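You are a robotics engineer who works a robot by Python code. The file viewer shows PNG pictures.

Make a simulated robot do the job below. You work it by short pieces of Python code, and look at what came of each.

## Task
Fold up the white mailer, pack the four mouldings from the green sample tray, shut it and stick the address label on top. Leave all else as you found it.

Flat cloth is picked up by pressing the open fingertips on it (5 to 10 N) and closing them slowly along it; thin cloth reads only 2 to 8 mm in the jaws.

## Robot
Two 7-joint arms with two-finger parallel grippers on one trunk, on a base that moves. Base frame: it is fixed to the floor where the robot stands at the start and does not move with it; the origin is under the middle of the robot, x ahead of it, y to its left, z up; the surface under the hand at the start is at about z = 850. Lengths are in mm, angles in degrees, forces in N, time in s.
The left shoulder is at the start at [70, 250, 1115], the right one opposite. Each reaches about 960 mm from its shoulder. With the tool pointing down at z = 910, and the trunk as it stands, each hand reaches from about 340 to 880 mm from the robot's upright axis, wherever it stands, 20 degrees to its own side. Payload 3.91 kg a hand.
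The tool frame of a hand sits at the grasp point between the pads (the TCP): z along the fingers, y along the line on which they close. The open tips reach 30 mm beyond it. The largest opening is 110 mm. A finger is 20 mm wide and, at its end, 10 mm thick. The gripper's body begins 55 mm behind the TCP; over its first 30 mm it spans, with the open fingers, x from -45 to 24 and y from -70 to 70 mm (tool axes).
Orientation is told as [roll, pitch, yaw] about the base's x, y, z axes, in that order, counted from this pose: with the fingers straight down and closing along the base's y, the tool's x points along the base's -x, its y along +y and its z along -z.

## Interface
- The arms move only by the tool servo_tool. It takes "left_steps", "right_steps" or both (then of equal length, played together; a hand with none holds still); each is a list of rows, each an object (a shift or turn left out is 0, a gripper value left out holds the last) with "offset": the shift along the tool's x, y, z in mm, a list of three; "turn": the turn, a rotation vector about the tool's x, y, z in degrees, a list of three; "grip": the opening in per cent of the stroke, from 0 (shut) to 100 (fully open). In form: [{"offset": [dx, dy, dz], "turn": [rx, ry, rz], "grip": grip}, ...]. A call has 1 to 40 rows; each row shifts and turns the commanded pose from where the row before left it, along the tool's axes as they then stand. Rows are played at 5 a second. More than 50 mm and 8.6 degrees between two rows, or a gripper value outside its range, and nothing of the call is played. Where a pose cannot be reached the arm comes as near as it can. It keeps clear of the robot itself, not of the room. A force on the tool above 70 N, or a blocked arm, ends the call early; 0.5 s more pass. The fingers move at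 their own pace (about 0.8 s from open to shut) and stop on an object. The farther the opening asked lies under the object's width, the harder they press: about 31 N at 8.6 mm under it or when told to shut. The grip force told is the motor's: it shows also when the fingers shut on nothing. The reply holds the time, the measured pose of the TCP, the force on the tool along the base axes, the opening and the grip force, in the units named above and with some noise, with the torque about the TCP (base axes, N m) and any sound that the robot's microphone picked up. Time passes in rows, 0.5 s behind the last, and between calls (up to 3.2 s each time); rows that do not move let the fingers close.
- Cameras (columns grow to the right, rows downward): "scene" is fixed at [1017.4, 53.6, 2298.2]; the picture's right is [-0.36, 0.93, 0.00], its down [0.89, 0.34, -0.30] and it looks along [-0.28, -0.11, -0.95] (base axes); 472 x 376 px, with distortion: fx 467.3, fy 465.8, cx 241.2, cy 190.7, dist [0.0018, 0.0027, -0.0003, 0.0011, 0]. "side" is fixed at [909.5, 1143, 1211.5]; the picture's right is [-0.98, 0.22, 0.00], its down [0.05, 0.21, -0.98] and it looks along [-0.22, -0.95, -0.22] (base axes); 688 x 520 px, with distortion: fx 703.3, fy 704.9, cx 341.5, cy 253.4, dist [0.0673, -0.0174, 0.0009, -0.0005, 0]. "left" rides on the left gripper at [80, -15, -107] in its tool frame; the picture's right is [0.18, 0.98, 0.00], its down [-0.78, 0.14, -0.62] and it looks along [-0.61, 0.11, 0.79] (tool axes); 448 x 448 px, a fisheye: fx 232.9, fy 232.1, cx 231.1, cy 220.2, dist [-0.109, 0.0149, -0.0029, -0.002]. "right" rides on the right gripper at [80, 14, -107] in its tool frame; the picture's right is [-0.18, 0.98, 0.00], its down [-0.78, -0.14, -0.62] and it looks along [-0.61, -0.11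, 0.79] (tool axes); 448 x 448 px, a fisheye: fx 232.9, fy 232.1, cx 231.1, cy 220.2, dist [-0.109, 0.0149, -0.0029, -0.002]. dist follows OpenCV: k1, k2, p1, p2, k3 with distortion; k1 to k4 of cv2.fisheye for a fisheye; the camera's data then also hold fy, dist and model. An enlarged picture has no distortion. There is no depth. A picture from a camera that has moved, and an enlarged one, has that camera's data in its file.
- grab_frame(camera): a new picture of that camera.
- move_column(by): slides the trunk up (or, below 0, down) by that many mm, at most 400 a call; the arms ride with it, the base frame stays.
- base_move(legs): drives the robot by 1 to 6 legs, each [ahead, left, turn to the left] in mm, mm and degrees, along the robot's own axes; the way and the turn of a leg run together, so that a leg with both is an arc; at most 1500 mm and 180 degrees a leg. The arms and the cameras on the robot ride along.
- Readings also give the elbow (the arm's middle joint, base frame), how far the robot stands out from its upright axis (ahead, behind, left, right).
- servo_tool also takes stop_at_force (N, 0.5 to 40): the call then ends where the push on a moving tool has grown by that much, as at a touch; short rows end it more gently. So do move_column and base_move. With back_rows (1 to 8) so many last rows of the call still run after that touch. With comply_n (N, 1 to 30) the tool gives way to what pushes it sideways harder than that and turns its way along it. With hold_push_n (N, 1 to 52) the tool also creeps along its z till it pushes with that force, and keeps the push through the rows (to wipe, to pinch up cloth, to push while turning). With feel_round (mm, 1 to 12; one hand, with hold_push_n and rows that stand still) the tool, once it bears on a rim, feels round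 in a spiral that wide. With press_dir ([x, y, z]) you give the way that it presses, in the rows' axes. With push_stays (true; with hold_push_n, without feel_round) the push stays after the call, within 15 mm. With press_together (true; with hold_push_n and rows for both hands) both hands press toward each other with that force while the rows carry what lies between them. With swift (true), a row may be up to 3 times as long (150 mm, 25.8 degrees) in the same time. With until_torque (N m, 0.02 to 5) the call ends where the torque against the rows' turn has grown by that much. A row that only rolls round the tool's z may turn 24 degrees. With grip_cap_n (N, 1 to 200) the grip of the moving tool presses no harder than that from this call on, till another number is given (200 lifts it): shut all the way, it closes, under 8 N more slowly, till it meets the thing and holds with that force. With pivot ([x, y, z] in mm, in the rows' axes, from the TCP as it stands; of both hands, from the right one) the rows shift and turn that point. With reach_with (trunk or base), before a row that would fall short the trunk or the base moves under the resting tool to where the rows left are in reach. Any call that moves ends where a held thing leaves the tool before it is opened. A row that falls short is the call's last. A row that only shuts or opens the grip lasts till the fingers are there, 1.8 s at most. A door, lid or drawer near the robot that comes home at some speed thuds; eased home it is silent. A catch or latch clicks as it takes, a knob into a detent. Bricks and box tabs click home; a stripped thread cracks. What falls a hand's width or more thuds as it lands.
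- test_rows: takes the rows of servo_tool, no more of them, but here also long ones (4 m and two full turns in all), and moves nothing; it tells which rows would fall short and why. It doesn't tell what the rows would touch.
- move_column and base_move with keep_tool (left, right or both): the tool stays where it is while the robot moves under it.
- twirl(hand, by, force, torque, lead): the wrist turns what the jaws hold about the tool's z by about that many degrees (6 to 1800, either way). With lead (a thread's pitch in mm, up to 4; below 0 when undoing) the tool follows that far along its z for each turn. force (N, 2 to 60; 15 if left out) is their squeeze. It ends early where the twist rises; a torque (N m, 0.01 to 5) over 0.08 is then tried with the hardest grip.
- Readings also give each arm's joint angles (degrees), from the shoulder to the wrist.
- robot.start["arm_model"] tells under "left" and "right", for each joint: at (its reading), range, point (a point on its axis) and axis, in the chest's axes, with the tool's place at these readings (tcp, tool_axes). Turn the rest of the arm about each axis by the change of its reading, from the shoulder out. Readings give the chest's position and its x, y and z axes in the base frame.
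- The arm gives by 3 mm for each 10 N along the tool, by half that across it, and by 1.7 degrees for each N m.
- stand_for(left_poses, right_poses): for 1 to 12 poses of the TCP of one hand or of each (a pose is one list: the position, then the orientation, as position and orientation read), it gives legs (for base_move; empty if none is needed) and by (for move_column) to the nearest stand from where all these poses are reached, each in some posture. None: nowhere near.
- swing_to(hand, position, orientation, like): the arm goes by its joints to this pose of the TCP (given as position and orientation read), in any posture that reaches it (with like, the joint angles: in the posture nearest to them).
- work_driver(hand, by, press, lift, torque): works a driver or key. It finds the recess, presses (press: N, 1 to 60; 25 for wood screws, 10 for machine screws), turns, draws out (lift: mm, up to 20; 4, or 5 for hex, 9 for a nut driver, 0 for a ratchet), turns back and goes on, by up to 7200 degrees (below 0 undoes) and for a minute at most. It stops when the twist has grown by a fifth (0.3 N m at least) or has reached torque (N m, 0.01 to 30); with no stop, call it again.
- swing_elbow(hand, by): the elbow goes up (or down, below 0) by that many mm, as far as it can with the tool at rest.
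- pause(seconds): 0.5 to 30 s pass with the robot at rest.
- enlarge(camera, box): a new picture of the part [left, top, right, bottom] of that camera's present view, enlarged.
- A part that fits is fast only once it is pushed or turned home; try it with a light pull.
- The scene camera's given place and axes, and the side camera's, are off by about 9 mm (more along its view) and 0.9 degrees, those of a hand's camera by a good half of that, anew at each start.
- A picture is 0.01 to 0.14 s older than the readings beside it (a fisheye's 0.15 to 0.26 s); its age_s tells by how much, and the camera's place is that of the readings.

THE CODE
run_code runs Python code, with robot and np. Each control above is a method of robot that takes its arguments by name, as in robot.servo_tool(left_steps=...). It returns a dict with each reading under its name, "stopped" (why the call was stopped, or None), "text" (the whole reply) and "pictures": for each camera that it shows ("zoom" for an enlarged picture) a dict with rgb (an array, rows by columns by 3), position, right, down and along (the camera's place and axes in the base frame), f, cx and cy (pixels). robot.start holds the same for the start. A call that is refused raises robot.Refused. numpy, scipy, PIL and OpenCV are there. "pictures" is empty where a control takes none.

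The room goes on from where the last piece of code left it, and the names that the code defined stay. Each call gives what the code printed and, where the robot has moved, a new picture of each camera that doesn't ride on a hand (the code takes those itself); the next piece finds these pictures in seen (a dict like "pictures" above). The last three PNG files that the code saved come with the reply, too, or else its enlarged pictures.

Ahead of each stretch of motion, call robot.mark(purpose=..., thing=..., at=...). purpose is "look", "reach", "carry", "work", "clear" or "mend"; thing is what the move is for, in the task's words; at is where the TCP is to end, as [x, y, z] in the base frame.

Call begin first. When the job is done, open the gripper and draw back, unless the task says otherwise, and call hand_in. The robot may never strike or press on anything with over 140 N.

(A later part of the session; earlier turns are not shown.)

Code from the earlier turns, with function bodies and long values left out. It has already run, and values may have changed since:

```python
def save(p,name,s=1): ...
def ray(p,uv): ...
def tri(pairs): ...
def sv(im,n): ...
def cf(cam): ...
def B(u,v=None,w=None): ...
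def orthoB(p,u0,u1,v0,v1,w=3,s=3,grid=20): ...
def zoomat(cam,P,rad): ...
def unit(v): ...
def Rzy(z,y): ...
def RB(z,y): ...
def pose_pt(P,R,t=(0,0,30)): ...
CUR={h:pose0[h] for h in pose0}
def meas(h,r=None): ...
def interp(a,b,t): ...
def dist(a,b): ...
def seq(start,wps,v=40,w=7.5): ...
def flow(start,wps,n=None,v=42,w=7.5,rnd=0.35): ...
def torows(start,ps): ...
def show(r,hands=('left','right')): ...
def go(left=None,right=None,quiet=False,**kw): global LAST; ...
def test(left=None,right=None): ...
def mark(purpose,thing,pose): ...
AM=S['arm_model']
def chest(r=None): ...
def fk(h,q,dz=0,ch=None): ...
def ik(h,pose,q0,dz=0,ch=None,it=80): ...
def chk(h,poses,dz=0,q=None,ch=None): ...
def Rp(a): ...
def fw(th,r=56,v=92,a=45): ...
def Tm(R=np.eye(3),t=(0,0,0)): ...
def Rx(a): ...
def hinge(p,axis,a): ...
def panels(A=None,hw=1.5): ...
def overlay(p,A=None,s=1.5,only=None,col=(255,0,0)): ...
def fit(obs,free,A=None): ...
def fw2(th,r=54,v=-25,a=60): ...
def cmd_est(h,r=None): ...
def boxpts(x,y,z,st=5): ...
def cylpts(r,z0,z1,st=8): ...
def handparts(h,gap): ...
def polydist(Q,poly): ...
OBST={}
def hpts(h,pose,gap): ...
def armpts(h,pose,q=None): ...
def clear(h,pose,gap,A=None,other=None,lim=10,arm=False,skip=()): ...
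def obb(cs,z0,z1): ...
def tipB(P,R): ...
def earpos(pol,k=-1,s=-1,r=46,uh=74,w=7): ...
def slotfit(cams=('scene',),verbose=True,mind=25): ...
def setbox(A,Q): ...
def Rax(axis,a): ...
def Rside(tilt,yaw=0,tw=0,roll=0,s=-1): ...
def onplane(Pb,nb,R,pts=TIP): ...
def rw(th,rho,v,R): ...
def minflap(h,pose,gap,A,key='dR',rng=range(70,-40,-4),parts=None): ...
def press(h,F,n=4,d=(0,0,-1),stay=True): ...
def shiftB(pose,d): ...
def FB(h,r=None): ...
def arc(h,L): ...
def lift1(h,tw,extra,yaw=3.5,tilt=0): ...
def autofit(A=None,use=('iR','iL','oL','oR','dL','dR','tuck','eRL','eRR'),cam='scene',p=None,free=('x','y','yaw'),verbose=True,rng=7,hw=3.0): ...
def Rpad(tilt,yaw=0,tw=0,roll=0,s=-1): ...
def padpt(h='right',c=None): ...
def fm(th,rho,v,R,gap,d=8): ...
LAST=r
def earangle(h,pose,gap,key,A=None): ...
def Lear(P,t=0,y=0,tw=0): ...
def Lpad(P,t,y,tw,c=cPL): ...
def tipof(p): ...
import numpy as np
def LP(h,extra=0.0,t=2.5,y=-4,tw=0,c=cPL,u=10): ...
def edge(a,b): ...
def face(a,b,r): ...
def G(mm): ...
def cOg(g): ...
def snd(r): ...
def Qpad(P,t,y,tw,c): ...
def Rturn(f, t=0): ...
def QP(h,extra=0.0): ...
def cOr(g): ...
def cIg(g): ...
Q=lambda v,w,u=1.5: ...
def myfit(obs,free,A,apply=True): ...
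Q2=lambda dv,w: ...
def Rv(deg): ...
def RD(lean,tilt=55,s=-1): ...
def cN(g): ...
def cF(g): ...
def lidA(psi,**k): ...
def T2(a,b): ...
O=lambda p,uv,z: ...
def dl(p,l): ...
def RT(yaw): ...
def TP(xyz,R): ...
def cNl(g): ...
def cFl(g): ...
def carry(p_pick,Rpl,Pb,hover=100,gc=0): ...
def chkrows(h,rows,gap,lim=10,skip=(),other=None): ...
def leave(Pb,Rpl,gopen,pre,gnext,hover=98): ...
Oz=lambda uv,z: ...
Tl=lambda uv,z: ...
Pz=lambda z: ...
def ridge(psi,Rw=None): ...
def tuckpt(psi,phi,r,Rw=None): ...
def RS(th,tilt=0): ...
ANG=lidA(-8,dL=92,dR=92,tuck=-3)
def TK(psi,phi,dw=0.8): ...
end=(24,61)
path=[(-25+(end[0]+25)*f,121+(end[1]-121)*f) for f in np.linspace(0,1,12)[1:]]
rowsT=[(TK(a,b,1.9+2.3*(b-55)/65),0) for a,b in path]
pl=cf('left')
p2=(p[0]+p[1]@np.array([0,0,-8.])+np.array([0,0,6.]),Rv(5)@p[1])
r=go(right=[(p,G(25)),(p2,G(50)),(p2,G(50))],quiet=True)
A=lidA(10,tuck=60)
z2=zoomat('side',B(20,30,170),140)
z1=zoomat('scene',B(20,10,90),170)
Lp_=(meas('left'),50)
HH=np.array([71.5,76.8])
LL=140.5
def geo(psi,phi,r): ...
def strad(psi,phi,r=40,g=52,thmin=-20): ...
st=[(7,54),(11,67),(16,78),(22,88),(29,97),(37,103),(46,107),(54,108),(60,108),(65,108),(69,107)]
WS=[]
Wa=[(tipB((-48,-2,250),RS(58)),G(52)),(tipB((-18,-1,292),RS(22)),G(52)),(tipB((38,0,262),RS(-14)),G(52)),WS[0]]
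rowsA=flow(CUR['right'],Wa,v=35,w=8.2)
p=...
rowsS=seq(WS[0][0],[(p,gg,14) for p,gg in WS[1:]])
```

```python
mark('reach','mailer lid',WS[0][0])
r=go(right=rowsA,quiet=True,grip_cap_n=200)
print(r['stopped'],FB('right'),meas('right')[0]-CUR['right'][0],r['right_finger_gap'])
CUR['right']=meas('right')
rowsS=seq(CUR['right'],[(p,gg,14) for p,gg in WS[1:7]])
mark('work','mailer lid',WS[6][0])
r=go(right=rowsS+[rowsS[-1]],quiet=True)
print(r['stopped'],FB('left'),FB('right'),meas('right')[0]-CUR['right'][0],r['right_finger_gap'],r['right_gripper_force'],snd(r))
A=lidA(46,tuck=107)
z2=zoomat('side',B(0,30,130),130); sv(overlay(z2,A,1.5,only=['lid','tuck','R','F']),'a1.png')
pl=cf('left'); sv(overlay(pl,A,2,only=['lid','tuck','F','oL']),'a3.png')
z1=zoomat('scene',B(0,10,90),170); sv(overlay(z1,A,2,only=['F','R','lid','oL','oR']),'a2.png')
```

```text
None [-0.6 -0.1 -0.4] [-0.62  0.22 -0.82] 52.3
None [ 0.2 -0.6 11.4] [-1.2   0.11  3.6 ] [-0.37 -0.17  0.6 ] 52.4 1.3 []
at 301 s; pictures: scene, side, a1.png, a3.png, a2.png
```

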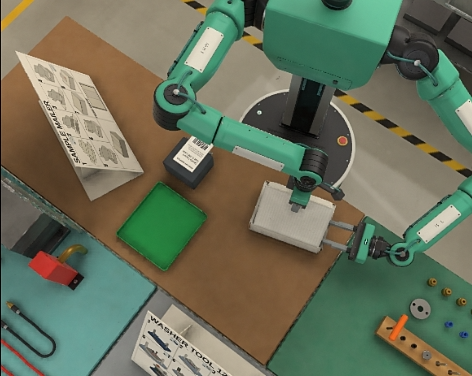

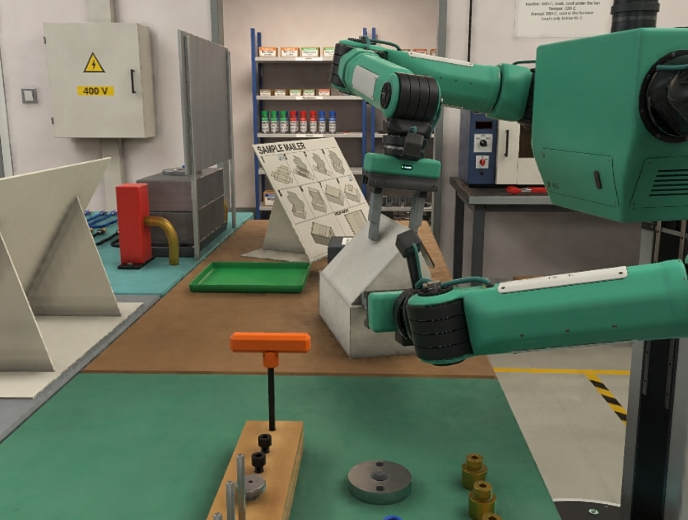

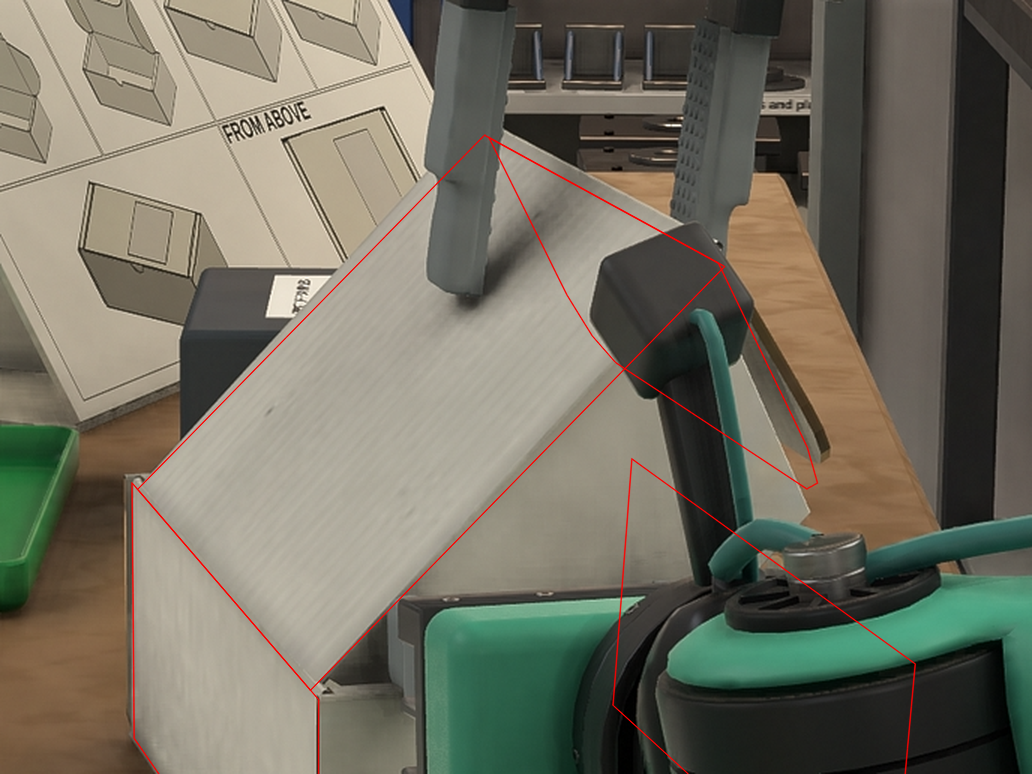

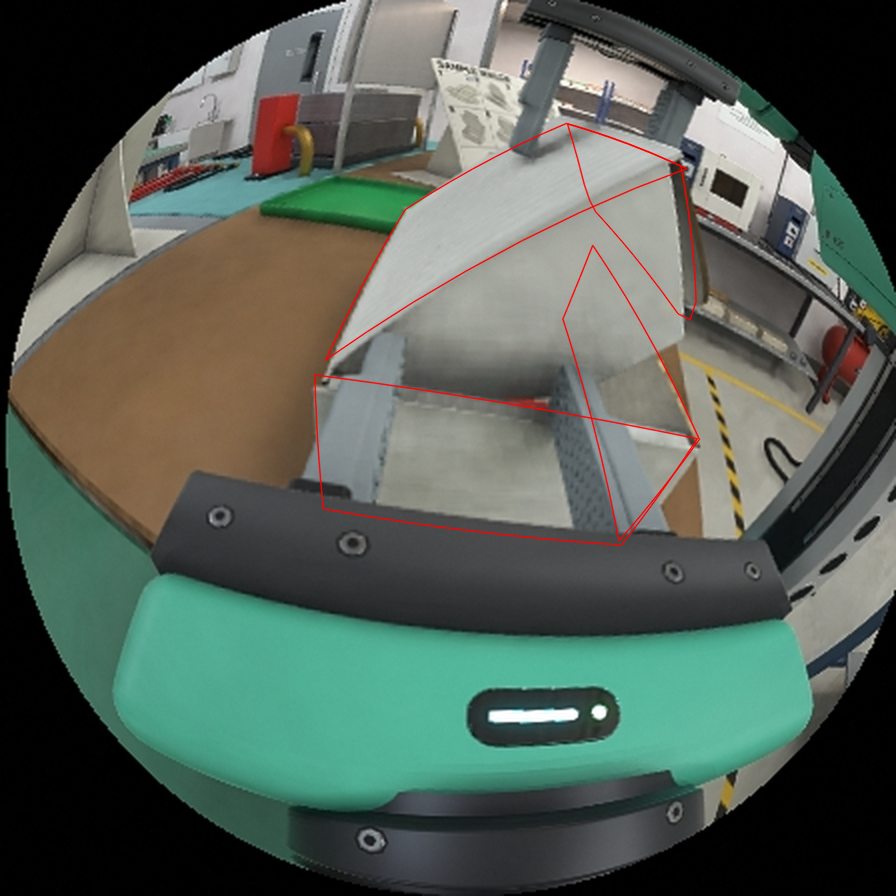

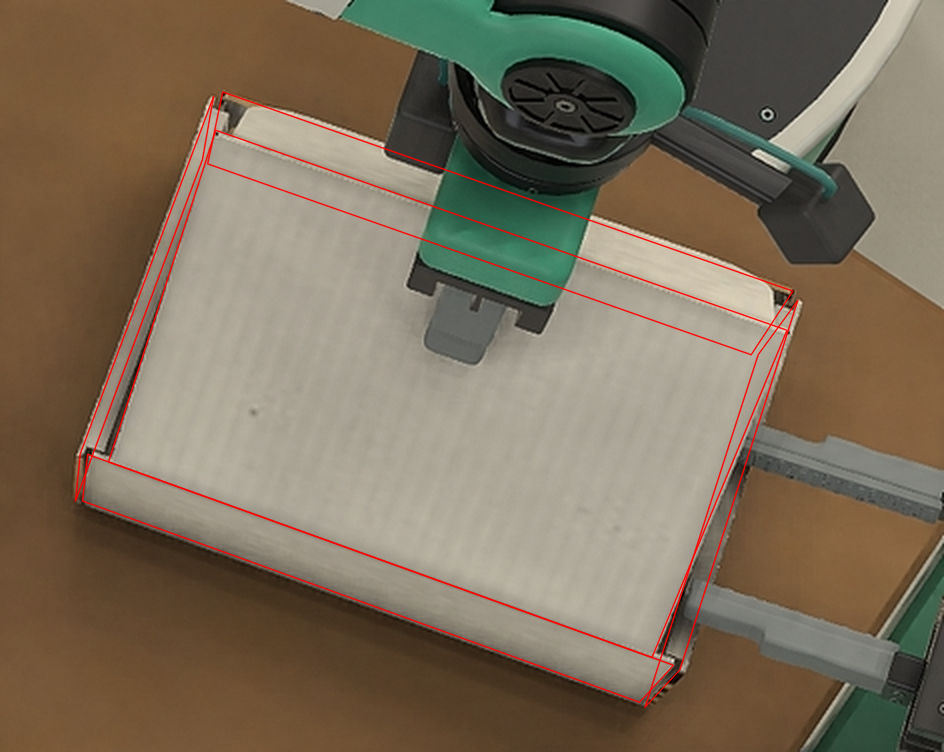

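```python
st=[(51,110.5),(56,111.5),(61,111.5),(65,111),(69,109)]
WS2=[(strad(a,b)[0],G(52),12) for a,b in st]
for a,b in st: p,t,N,F,d,cl=strad(a,b); print(round(t),np.round(N),np.round(F),round(d))
rowsS=seq(CUR['right'],WS2)
mark('work','mailer lid',WS2[-1][0])
r=go(right=rowsS,quiet=True,stop_at_force=10)
print(r['stopped'],FB('left'),FB('right'),meas('right')[0]-CUR['right'][0],r['right_finger_gap'],r['right_gripper_force'],snd(r))
A=lidA(69,tuck=107)
pl=cf('left'); sv(overlay(pl,A,2,only=['lid','tuck','F','oL']),'a3.png')
pr=cf('right'); save(pr,'a1.png',2)
```

```text
11 [-52. 128.] [ -1. 138.] 46
16 [-55. 117.] [ -5. 131.] 47
21 [-58. 105.] [-10. 124.] 47
25 [-60.  96.] [-13. 118.] 46
30 [-63.  87.] [-18. 113.] 44
None [ 0.4 -0.2 12.1] [-1.8  -0.19  2.  ] [-0.99  0.67  0.93] 52.8 2.3 []
at 303 s; pictures: scene, side, a3.png, a1.png
```

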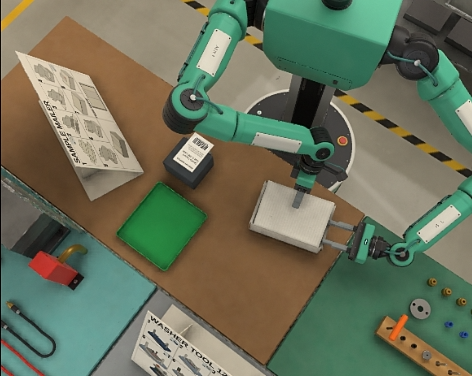

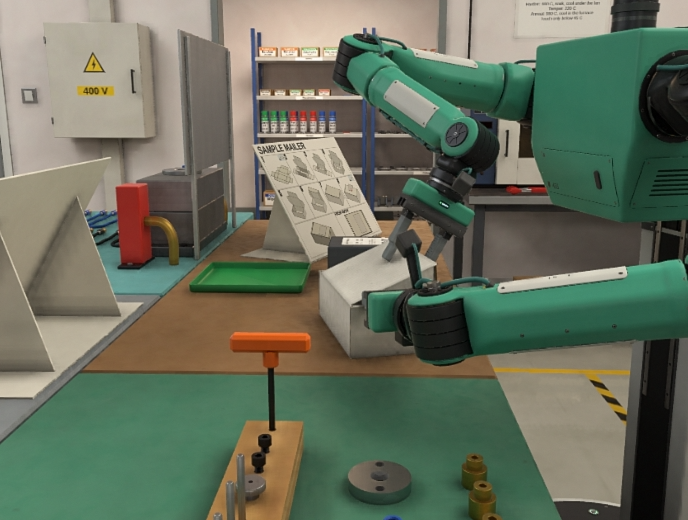

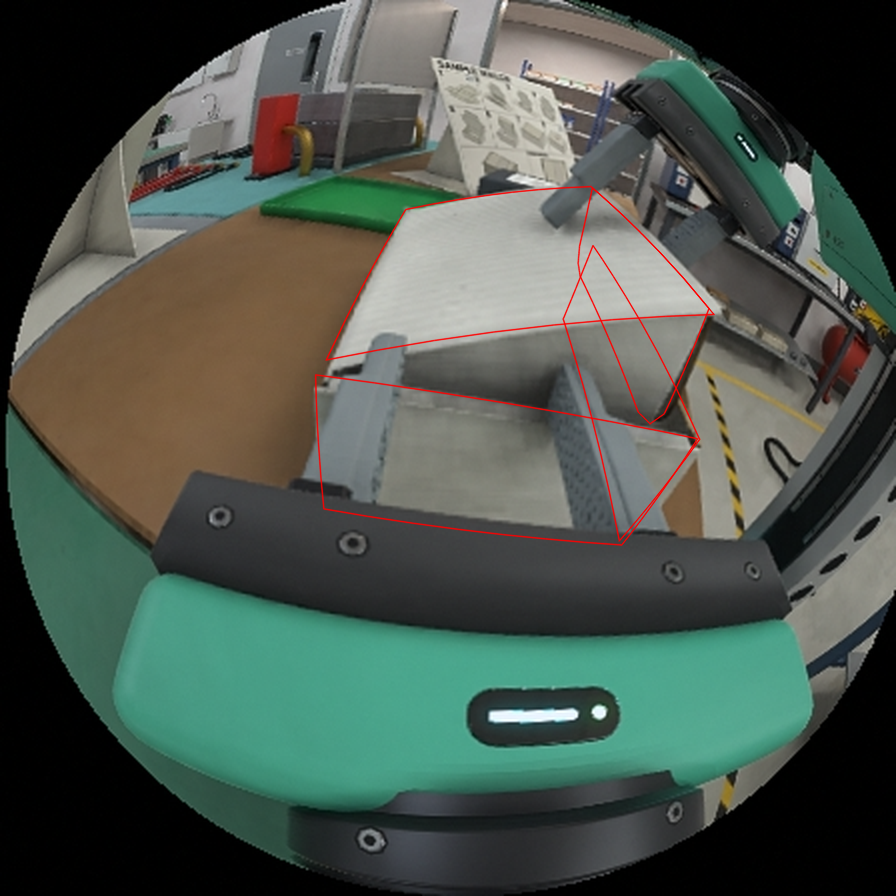

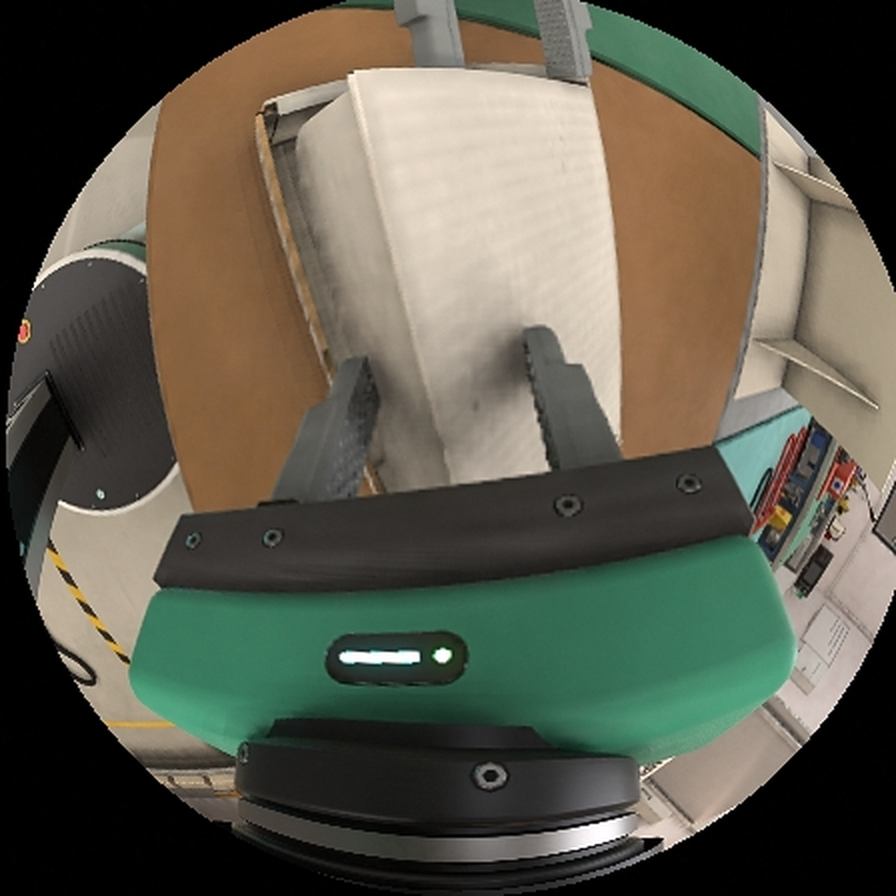

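```python
def onlid(psi,th,g,d=44):
    rd,N,e,n=geo(psi,90,0); F=rd-d*e+1.8*n
    return pose_pt(B(F[0],0,F[1]),RS(th),np.array([0,g/2,30.]))
sp=[(70,25,59),(72.5,20,66),(75.5,15,66),(79,10,66),(82.5,6,66),(86,3,66),(88.5,1.5,66),(90.5,1,66),(91.5,1,66)]
rows=[]; gp=52
for a,t,g_ in sp: rows.append((onlid(a,t,g_),G((g_+gp)/2))); gp=g_
rows+=[rows[-1]]*2
mark('work','mailer lid',rows[-1][0])
r=go(right=rows,quiet=True,stop_at_force=18)
print(r['stopped'],FB('left'),FB('right'),padpt('right',np.array([0,33,30.])),r['right_finger_gap'],snd(r))
A=lidA(90,tuck=90)
pl=cf('left'); sv(overlay(pl,A,2,only=['lid','F','oL']),'a3.png')
pr=cf('right'); save(pr,'a1.png',2)
```

```text
None [ 0.09 -0.28 12.37] [-0.12  0.91  1.92] [-25.3   -0.3   77.46] 65.8 []
at 306 s; pictures: scene, side, a3.png, a1.png
```

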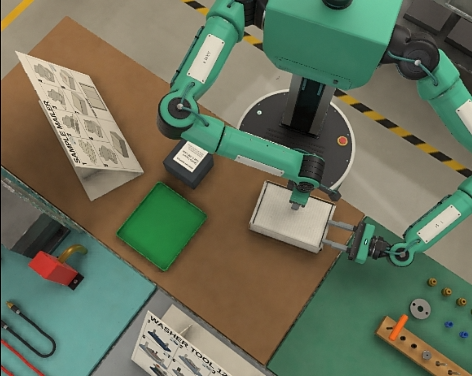

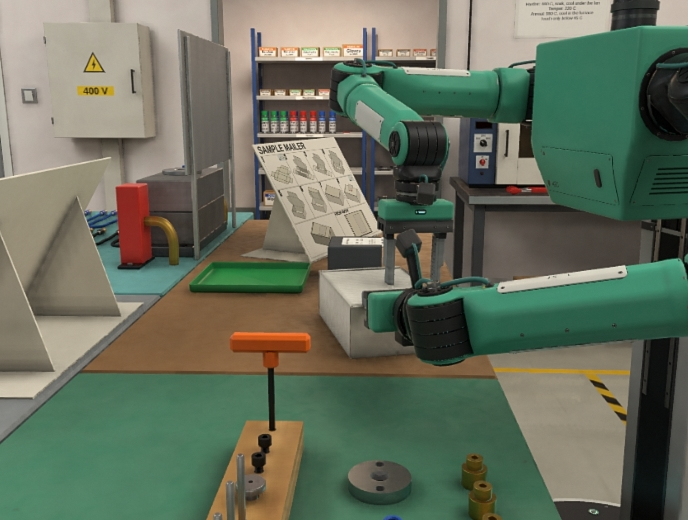

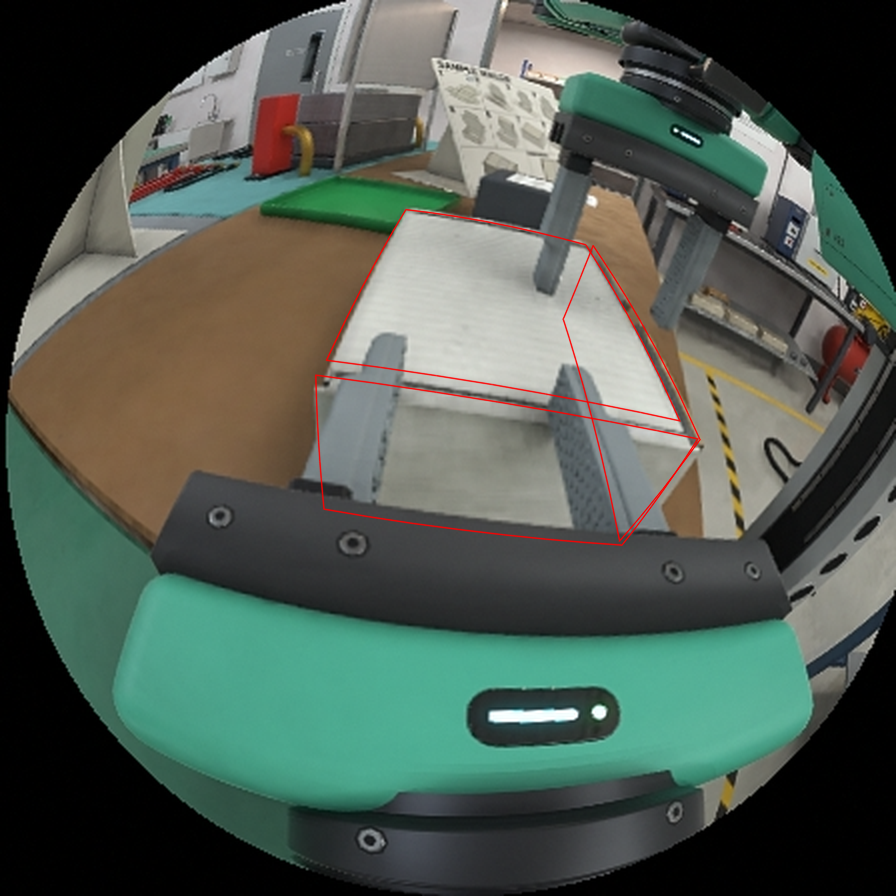

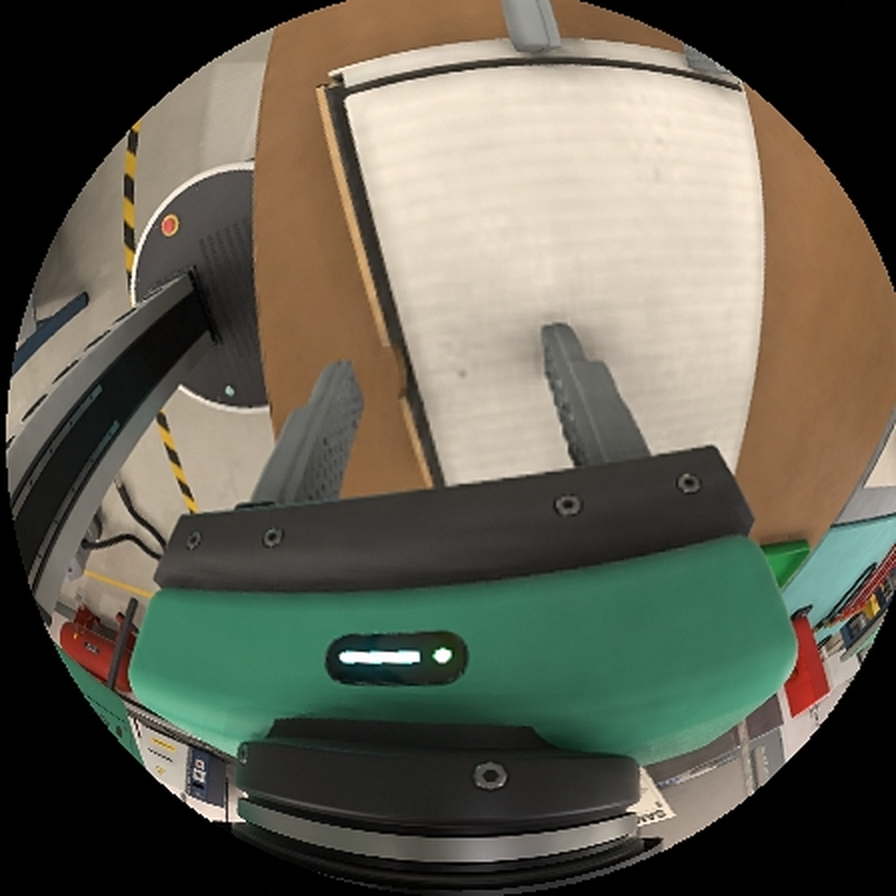

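```python
p0=CUR['right']
rows=[((p0[0]+np.array([0,0,-dz]),p0[1]),G(66)) for dz in (1.5,3,4.5,6,7.5)]
mark('work','mailer lid',rows[2][0])
r=go(right=rows,quiet=True,stop_at_force=5)
print(r['stopped'],FB('right'),padpt('right',np.array([0,33,30.])),snd(r))
p1=CUR['right']
rows=[((p1[0]+np.array([0,0,dz]),p1[1]),G(66)) for dz in (6,16,30)]
mark('clear','mailer lid',rows[-1][0])
r=go(right=rows,quiet=True)
print(r['stopped'],FB('left'),FB('right'),padpt('right',np.array([0,33,30.])),snd(r))
pl=cf('left'); z3=zoomat('left',B(-40,104,78),45); save(z3,'a3.png',2)
pr=cf('right'); save(pr,'a1.png',2)
z2=zoomat('side',B(0,0,60),130); sv(overlay(z2,lidA(90,tuck=90),1.5,only=['lid','R']),'a2.png')
```

```text
stopped in row 4 (right hand): the force on the tool changed by as much as was asked; the commanded pose now lies on the row's line, as far along as the tool got [ 0.19 -1.    2.3 ] [-23.64   0.63  75.52] []
None [0.8 0.4 3.4] [0.7 0.3 0.6] [-25.24   0.59 106.1 ] []
at 308 s; pictures: scene, side, a3.png, a1.png, a2.png
```

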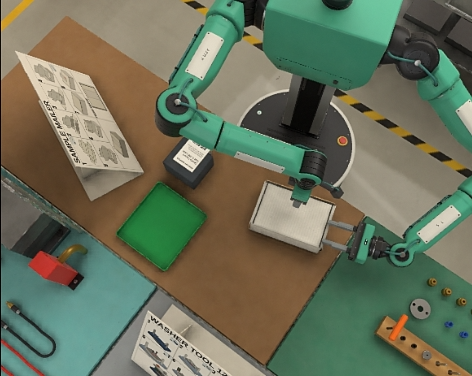

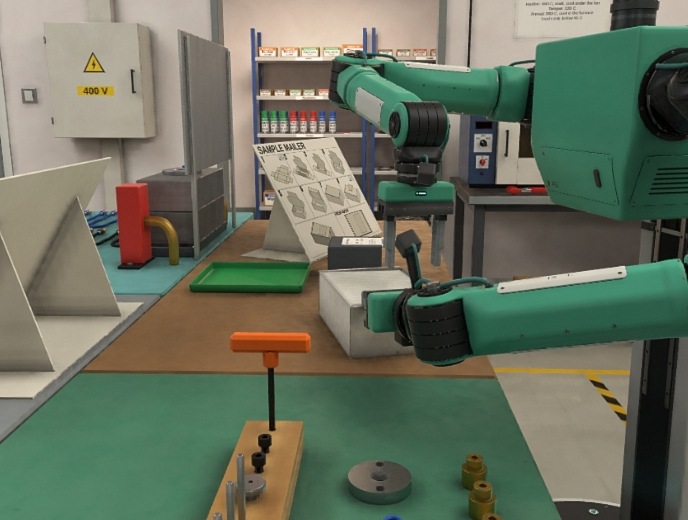

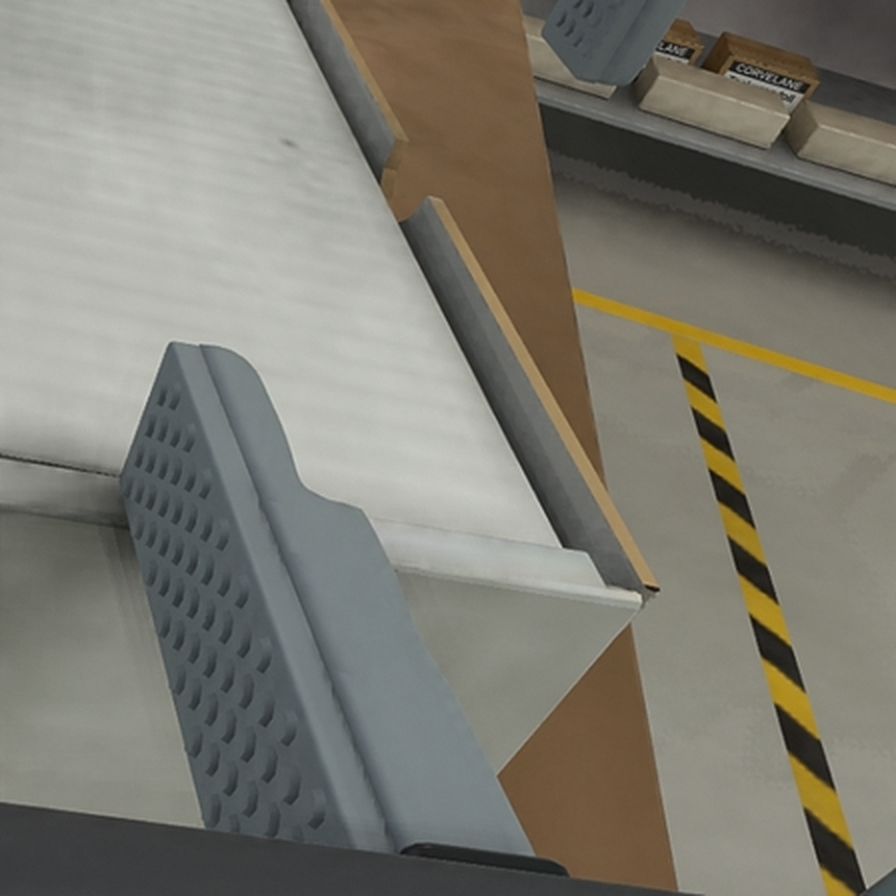

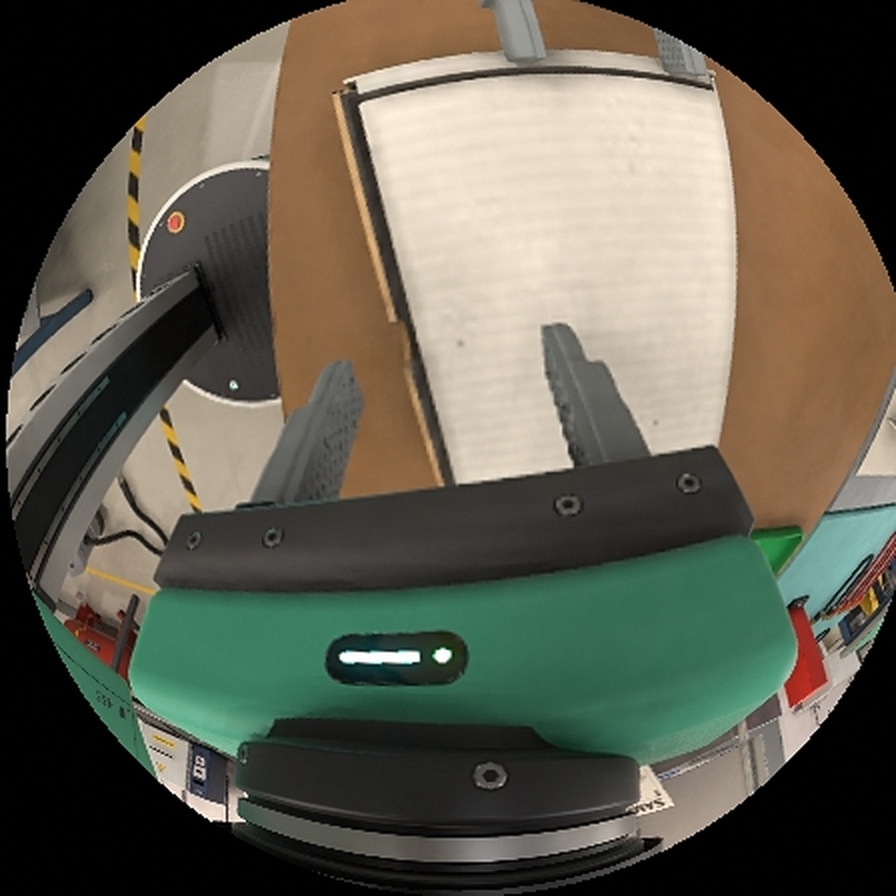

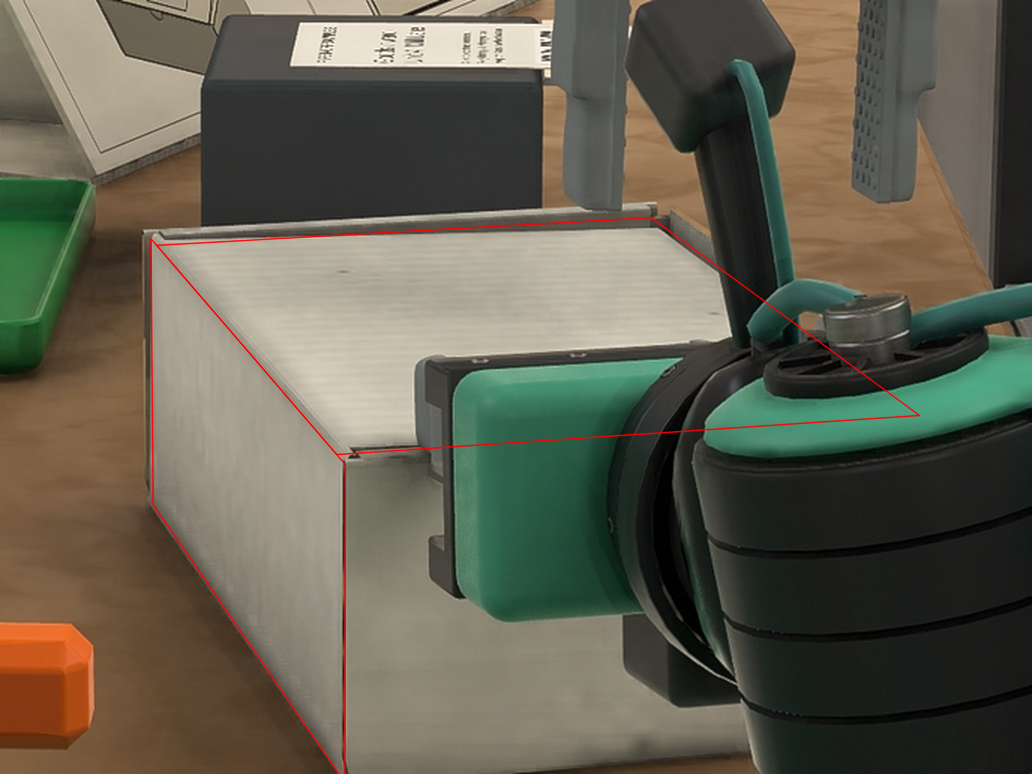

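```python
import inspect
print(OBST)
print({k:v for k,v in LAST.items() if k not in('pictures','text')})
p=cf('scene'); save(p,'scene.png',2)
p2=cf('side'); save(p2,'side.png',1.5)
```

```text
{'disp': (array([ 560.76, -276.34,  888.  ]), array([[ 0.96,  0.27,  0.  ],
       [-0.27,  0.96,  0.  ],
       [ 0.  , -0.  ,  1.  ]]), array([53.98, 58.83, 38.  ])), 'label': (array([ 530.84, -269.41,  925.5 ]), array([[ 0.96,  0.27,  0.  ],
       [-0.27,  0.96,  0.  ],
       [ 0.  , -0.  ,  1.  ]]), array([56.5 , 38.04,  1.5 ])), 'tray': (array([ 772.71, -282.93,  859.  ]), array([[ 0.26, -0.96,  0.  ],
       [ 0.96,  0.26,  0.  ],
       [ 0.  ,  0.  ,  1.  ]]), array([ 99.91, 108.73,   9.  ])), 'board': (array([ 557.08, -622.8 ,  983.8 ]), array([[-0.62,  0.38, -0.68],
       [-0.78, -0.31,  0.54],
       [-0.  ,  0.87,  0.49]]), array([212., 152.,   4.])), 'hexkey': (array([828.4 , 456.61, 917.78]), array([[ 0.97,  0.26,  0.  ],
       [-0.26,  0.97, -0.  ],
       [-0.  ,  0.  ,  1.  ]]), array([40.  , 12.  , 67.78])), 'block': (array([862.56, 582.91, 865.  ]), array([[ 0.97,  0.26,  0.  ],
       [-0.26,  0.97, -0.  ],
       [-0.  ,  0.  ,  1.  ]]), array([ 32, 150,  16]))}
{'stopped': None, 'time': 307.9, 'left_position': [631.1, 225.5, 941.1], 'left_orientation': [-1.1, 83.4, 89.3], 'left_contact_force': [0.8, 0.4, 3.4], 'left_wrist_torque': [-0.07, 0.0, 0.05], 'left_finger_gap': 50.3, 'left_gripper_force': 0.0, 'left_joint angles': [40.3, 58.9, -60.1, 93.9, -24.9, 57.9, -100.9], 'left_elbow': [309.2, 585.1, 1053.8], 'right_position': [554.5, 88.3, 985.2], 'right_orientation': [1.2, -0.1, -89.8], 'right_contact_force': [0.7, 0.3, 0.6], 'right_wrist_torque': [-0.04, 0.0, -0.01], 'right_finger_gap': 65.8, 'right_gripper_force': 0.1, 'right_joint angles': [95.4, 6.5, -101.4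, 102.2, -88.5, 78.4, 5.0], 'right_elbow': [555.4, -277.1, 1249.6], "right joints allow a turn about the tool's z of": [170.0, -170.0], 'trunk travel left (down, up)': [-652.0, 288.0], 'robot x, y, heading': [89.7, 0.1, 0.0], 'stands out': [598.0, 290.0, 667.0, 339.0], 'chest position': [93.4, 2.3, 1215.9], 'chest axes': [[1.0, 0.0, -0.0034], [0.0, 1.0, -0.0016], [0.0034, 0.0016, 1.0]]}
at 308 s; pictures: scene.png, side.png
```

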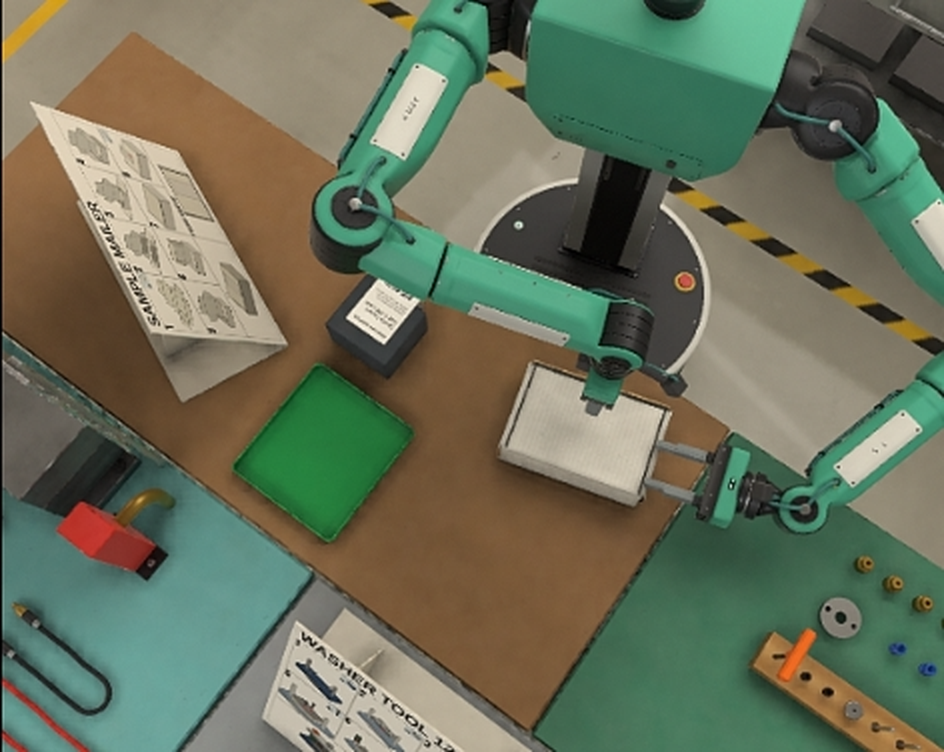

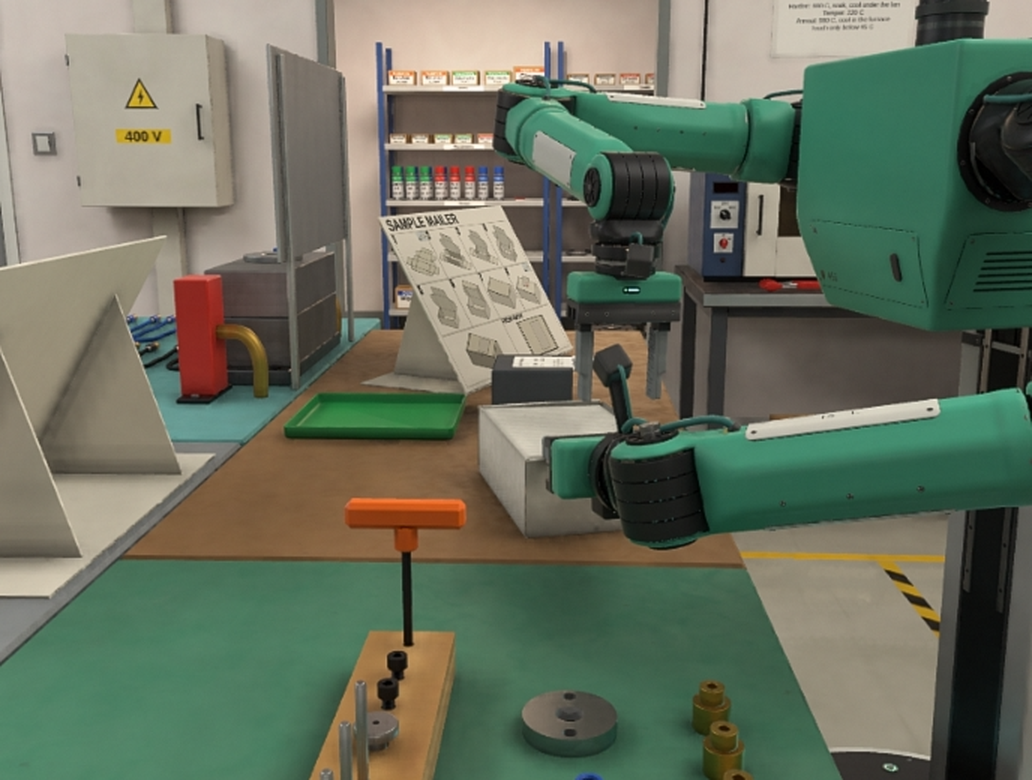

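```python
z1=zoomat('side',np.array([520,-270,915.]),90); save(z1,'z1.png',1)
z2=zoomat('scene',np.array([540,-270,925.]),110); save(z2,'z2.png',1)
z3=zoomat('side',np.array([520,-600,930.]),130); save(z3,'z3.png',1)
print(z1['rgb'].shape,z2['rgb'].shape)
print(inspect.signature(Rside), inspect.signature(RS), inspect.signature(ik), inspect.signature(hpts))
print(np.round(RS(90),2)); print(np.round(RS(60),2)); print(np.round(CUR['right'][1],2))
```

```text
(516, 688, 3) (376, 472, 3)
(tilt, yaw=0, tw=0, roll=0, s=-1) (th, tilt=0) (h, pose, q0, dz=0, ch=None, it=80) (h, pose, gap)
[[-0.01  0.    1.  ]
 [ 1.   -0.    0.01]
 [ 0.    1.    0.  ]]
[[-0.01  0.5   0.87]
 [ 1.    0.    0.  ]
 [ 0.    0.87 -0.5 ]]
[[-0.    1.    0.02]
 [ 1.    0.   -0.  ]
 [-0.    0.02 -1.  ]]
at 308 s; pictures: z1.png, z2.png, z3.png
```

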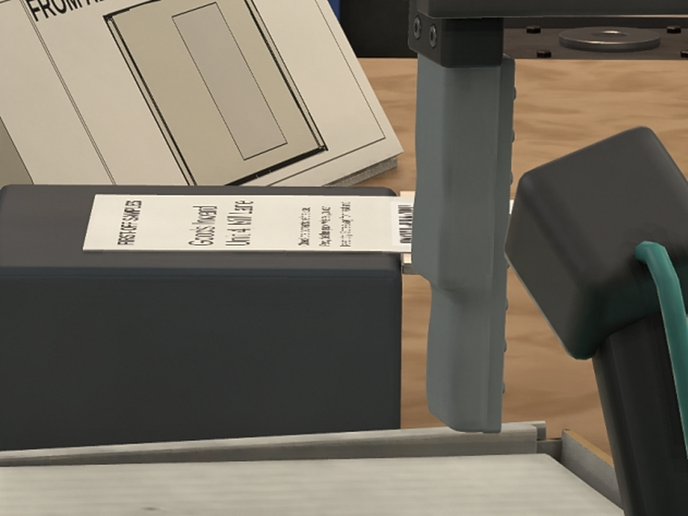

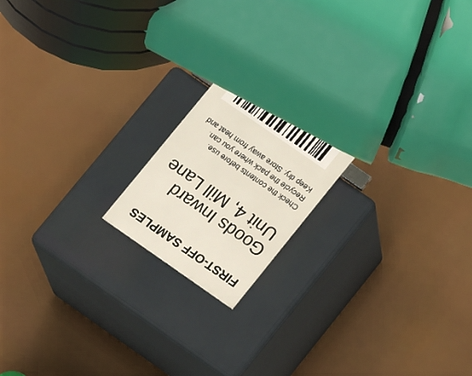

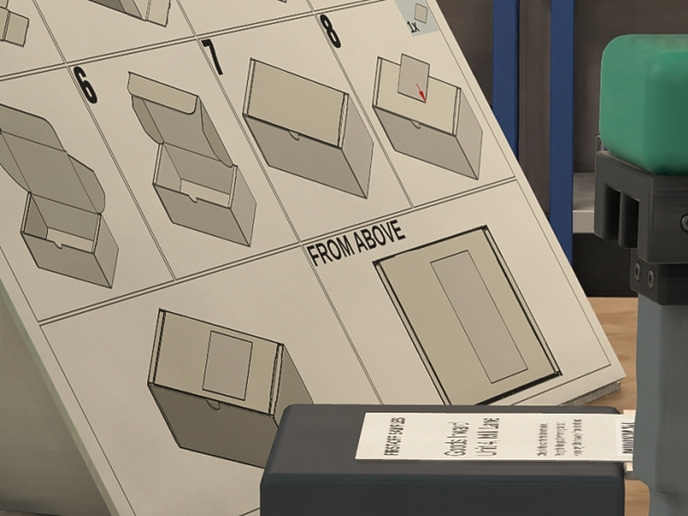

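```python
z3c=z3
Pc=tri([(z3,(470,320))])[0] if False else None
d=ray(z3,(470,320)); c,R,hs=OBST['board']; n=R[:,2]
t=((c-z3['position'])@n)/(d@n); Pb=z3['position']+t*d; print(Pb)
za=zoomat('side',Pb,62); save(za,'za.png',1.5)
zb=zoomat('scene',Pb,110); save(zb,'zb.png',2)
```

```text
[ 452.37 -671.9   892.32]
at 308 s; pictures: za.png, zb.png
```

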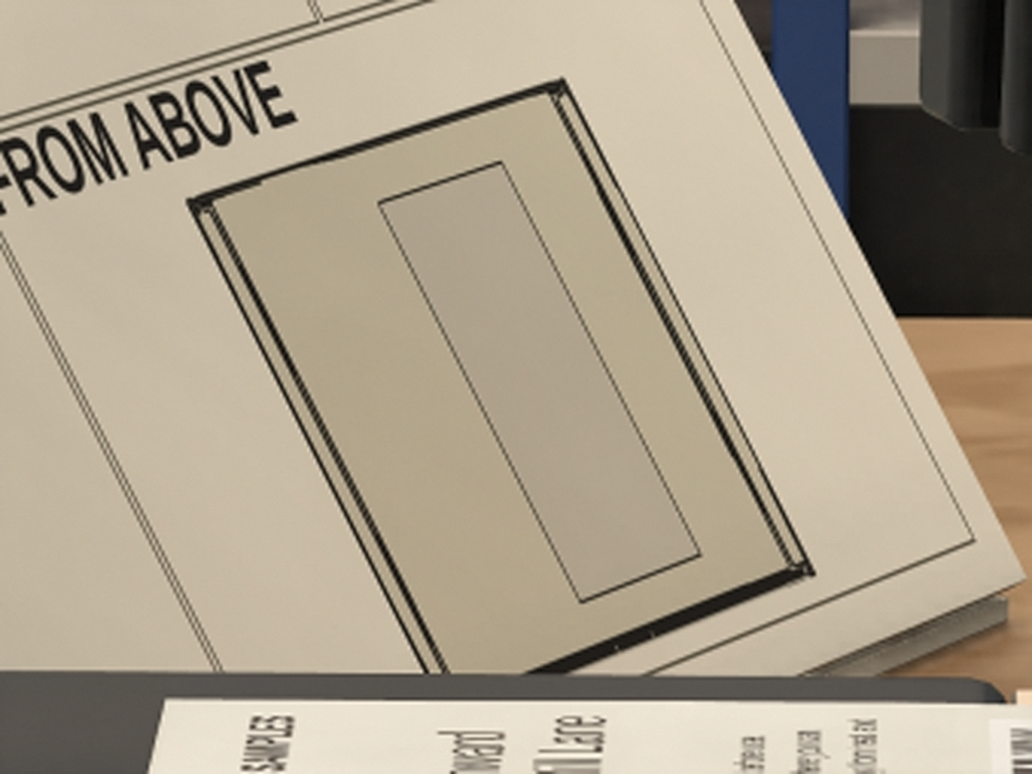

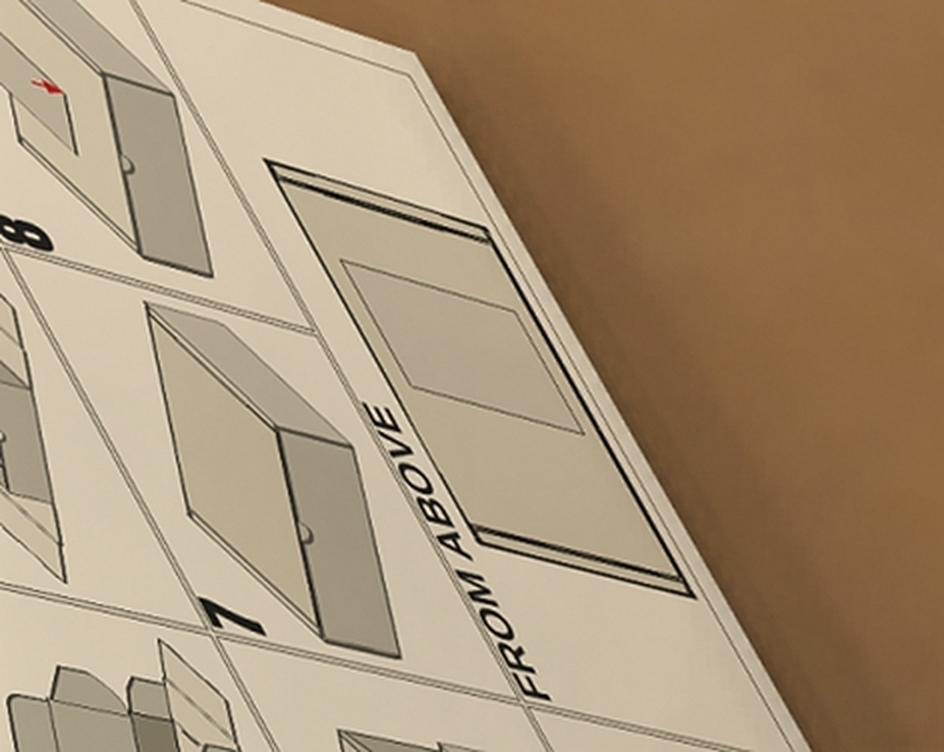

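```python
import cv2
src=np.float32([(481,542),(265,159),(488,227),(696,598)]) # rear-left, rear-right, front-right, front-left
dst=np.float32([(72,114.4),(72,-114.4),(-72,-114.4),(-72,114.4)])
Hm=cv2.getPerspectiveTransform(src,dst)
print(cv2.perspectiveTransform(np.float32([[(411,384),(341,260),(519,311),(585,435)]]),Hm))
import cv2
# a pinch at the label's near end
Lc=np.array([(595.1,-247.8),(486.8,-218.1),(466.4,-290.7),(575.1,-321.2)])
ax=((Lc[0]+Lc[3])/2-(Lc[1]+Lc[2])/2); Ln=np.linalg.norm(ax); ax/=Ln; print('axis',ax,np.degrees(np.arctan2(ax[1],ax[0])),Ln)
near=(Lc[1]+Lc[2])/2; print('near end',near)
print(AM['right'])
```

```text
[[[ 57.45  15.83]
  [ 57.53 -58.37]
  [-59.09 -59.38]
  [-56.24  17.51]]]
axis [ 0.96 -0.27] -15.505044182312316 112.59777972944228
near end [ 476.6 -254.4]
{'at': [106.26, 54.89, -73.0, 107.66, -70.46, 115.22, -121.42], 'range': [[-66.0, 170.0], [-23.0, 147.0], [-147.0, 147.0], [2.0, 144.0], [-164.0, 164.0], [-115.0, 115.0], [-172.0, 172.0]], 'point': [[65.6, -173.6, 0.7], [65.6, -249.2, 0.8], [131.8, -347.4, 20.4], [299.6, -565.4, 76.3], [369.6, -486.2, 133.2], [487.5, -291.8, 241.0], [487.9, -291.8, 186.0]], 'axis': [[0.0, -1.0, 0.0007], [0.2837, -0.0007, -0.9589], [0.5515, -0.8179, 0.1637], [-0.5006, -0.1676, 0.8493], [0.4685, 0.7725, 0.4286], [-0.8535, 0.5211, -0.0064], [0.0069, -0.001, -1.0]], 'slides': [False, False, False, False, False, False, False], 'tcp': [488.8, -292.0, 51.1], 'tool_axes': [[-1.0, -0.0003, -0.0069], [-0.0003, 1.0, -0.001], [0.0069, -0.001, -1.0]]}
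at 308 s; pictures: none, as the robot has not moved
```

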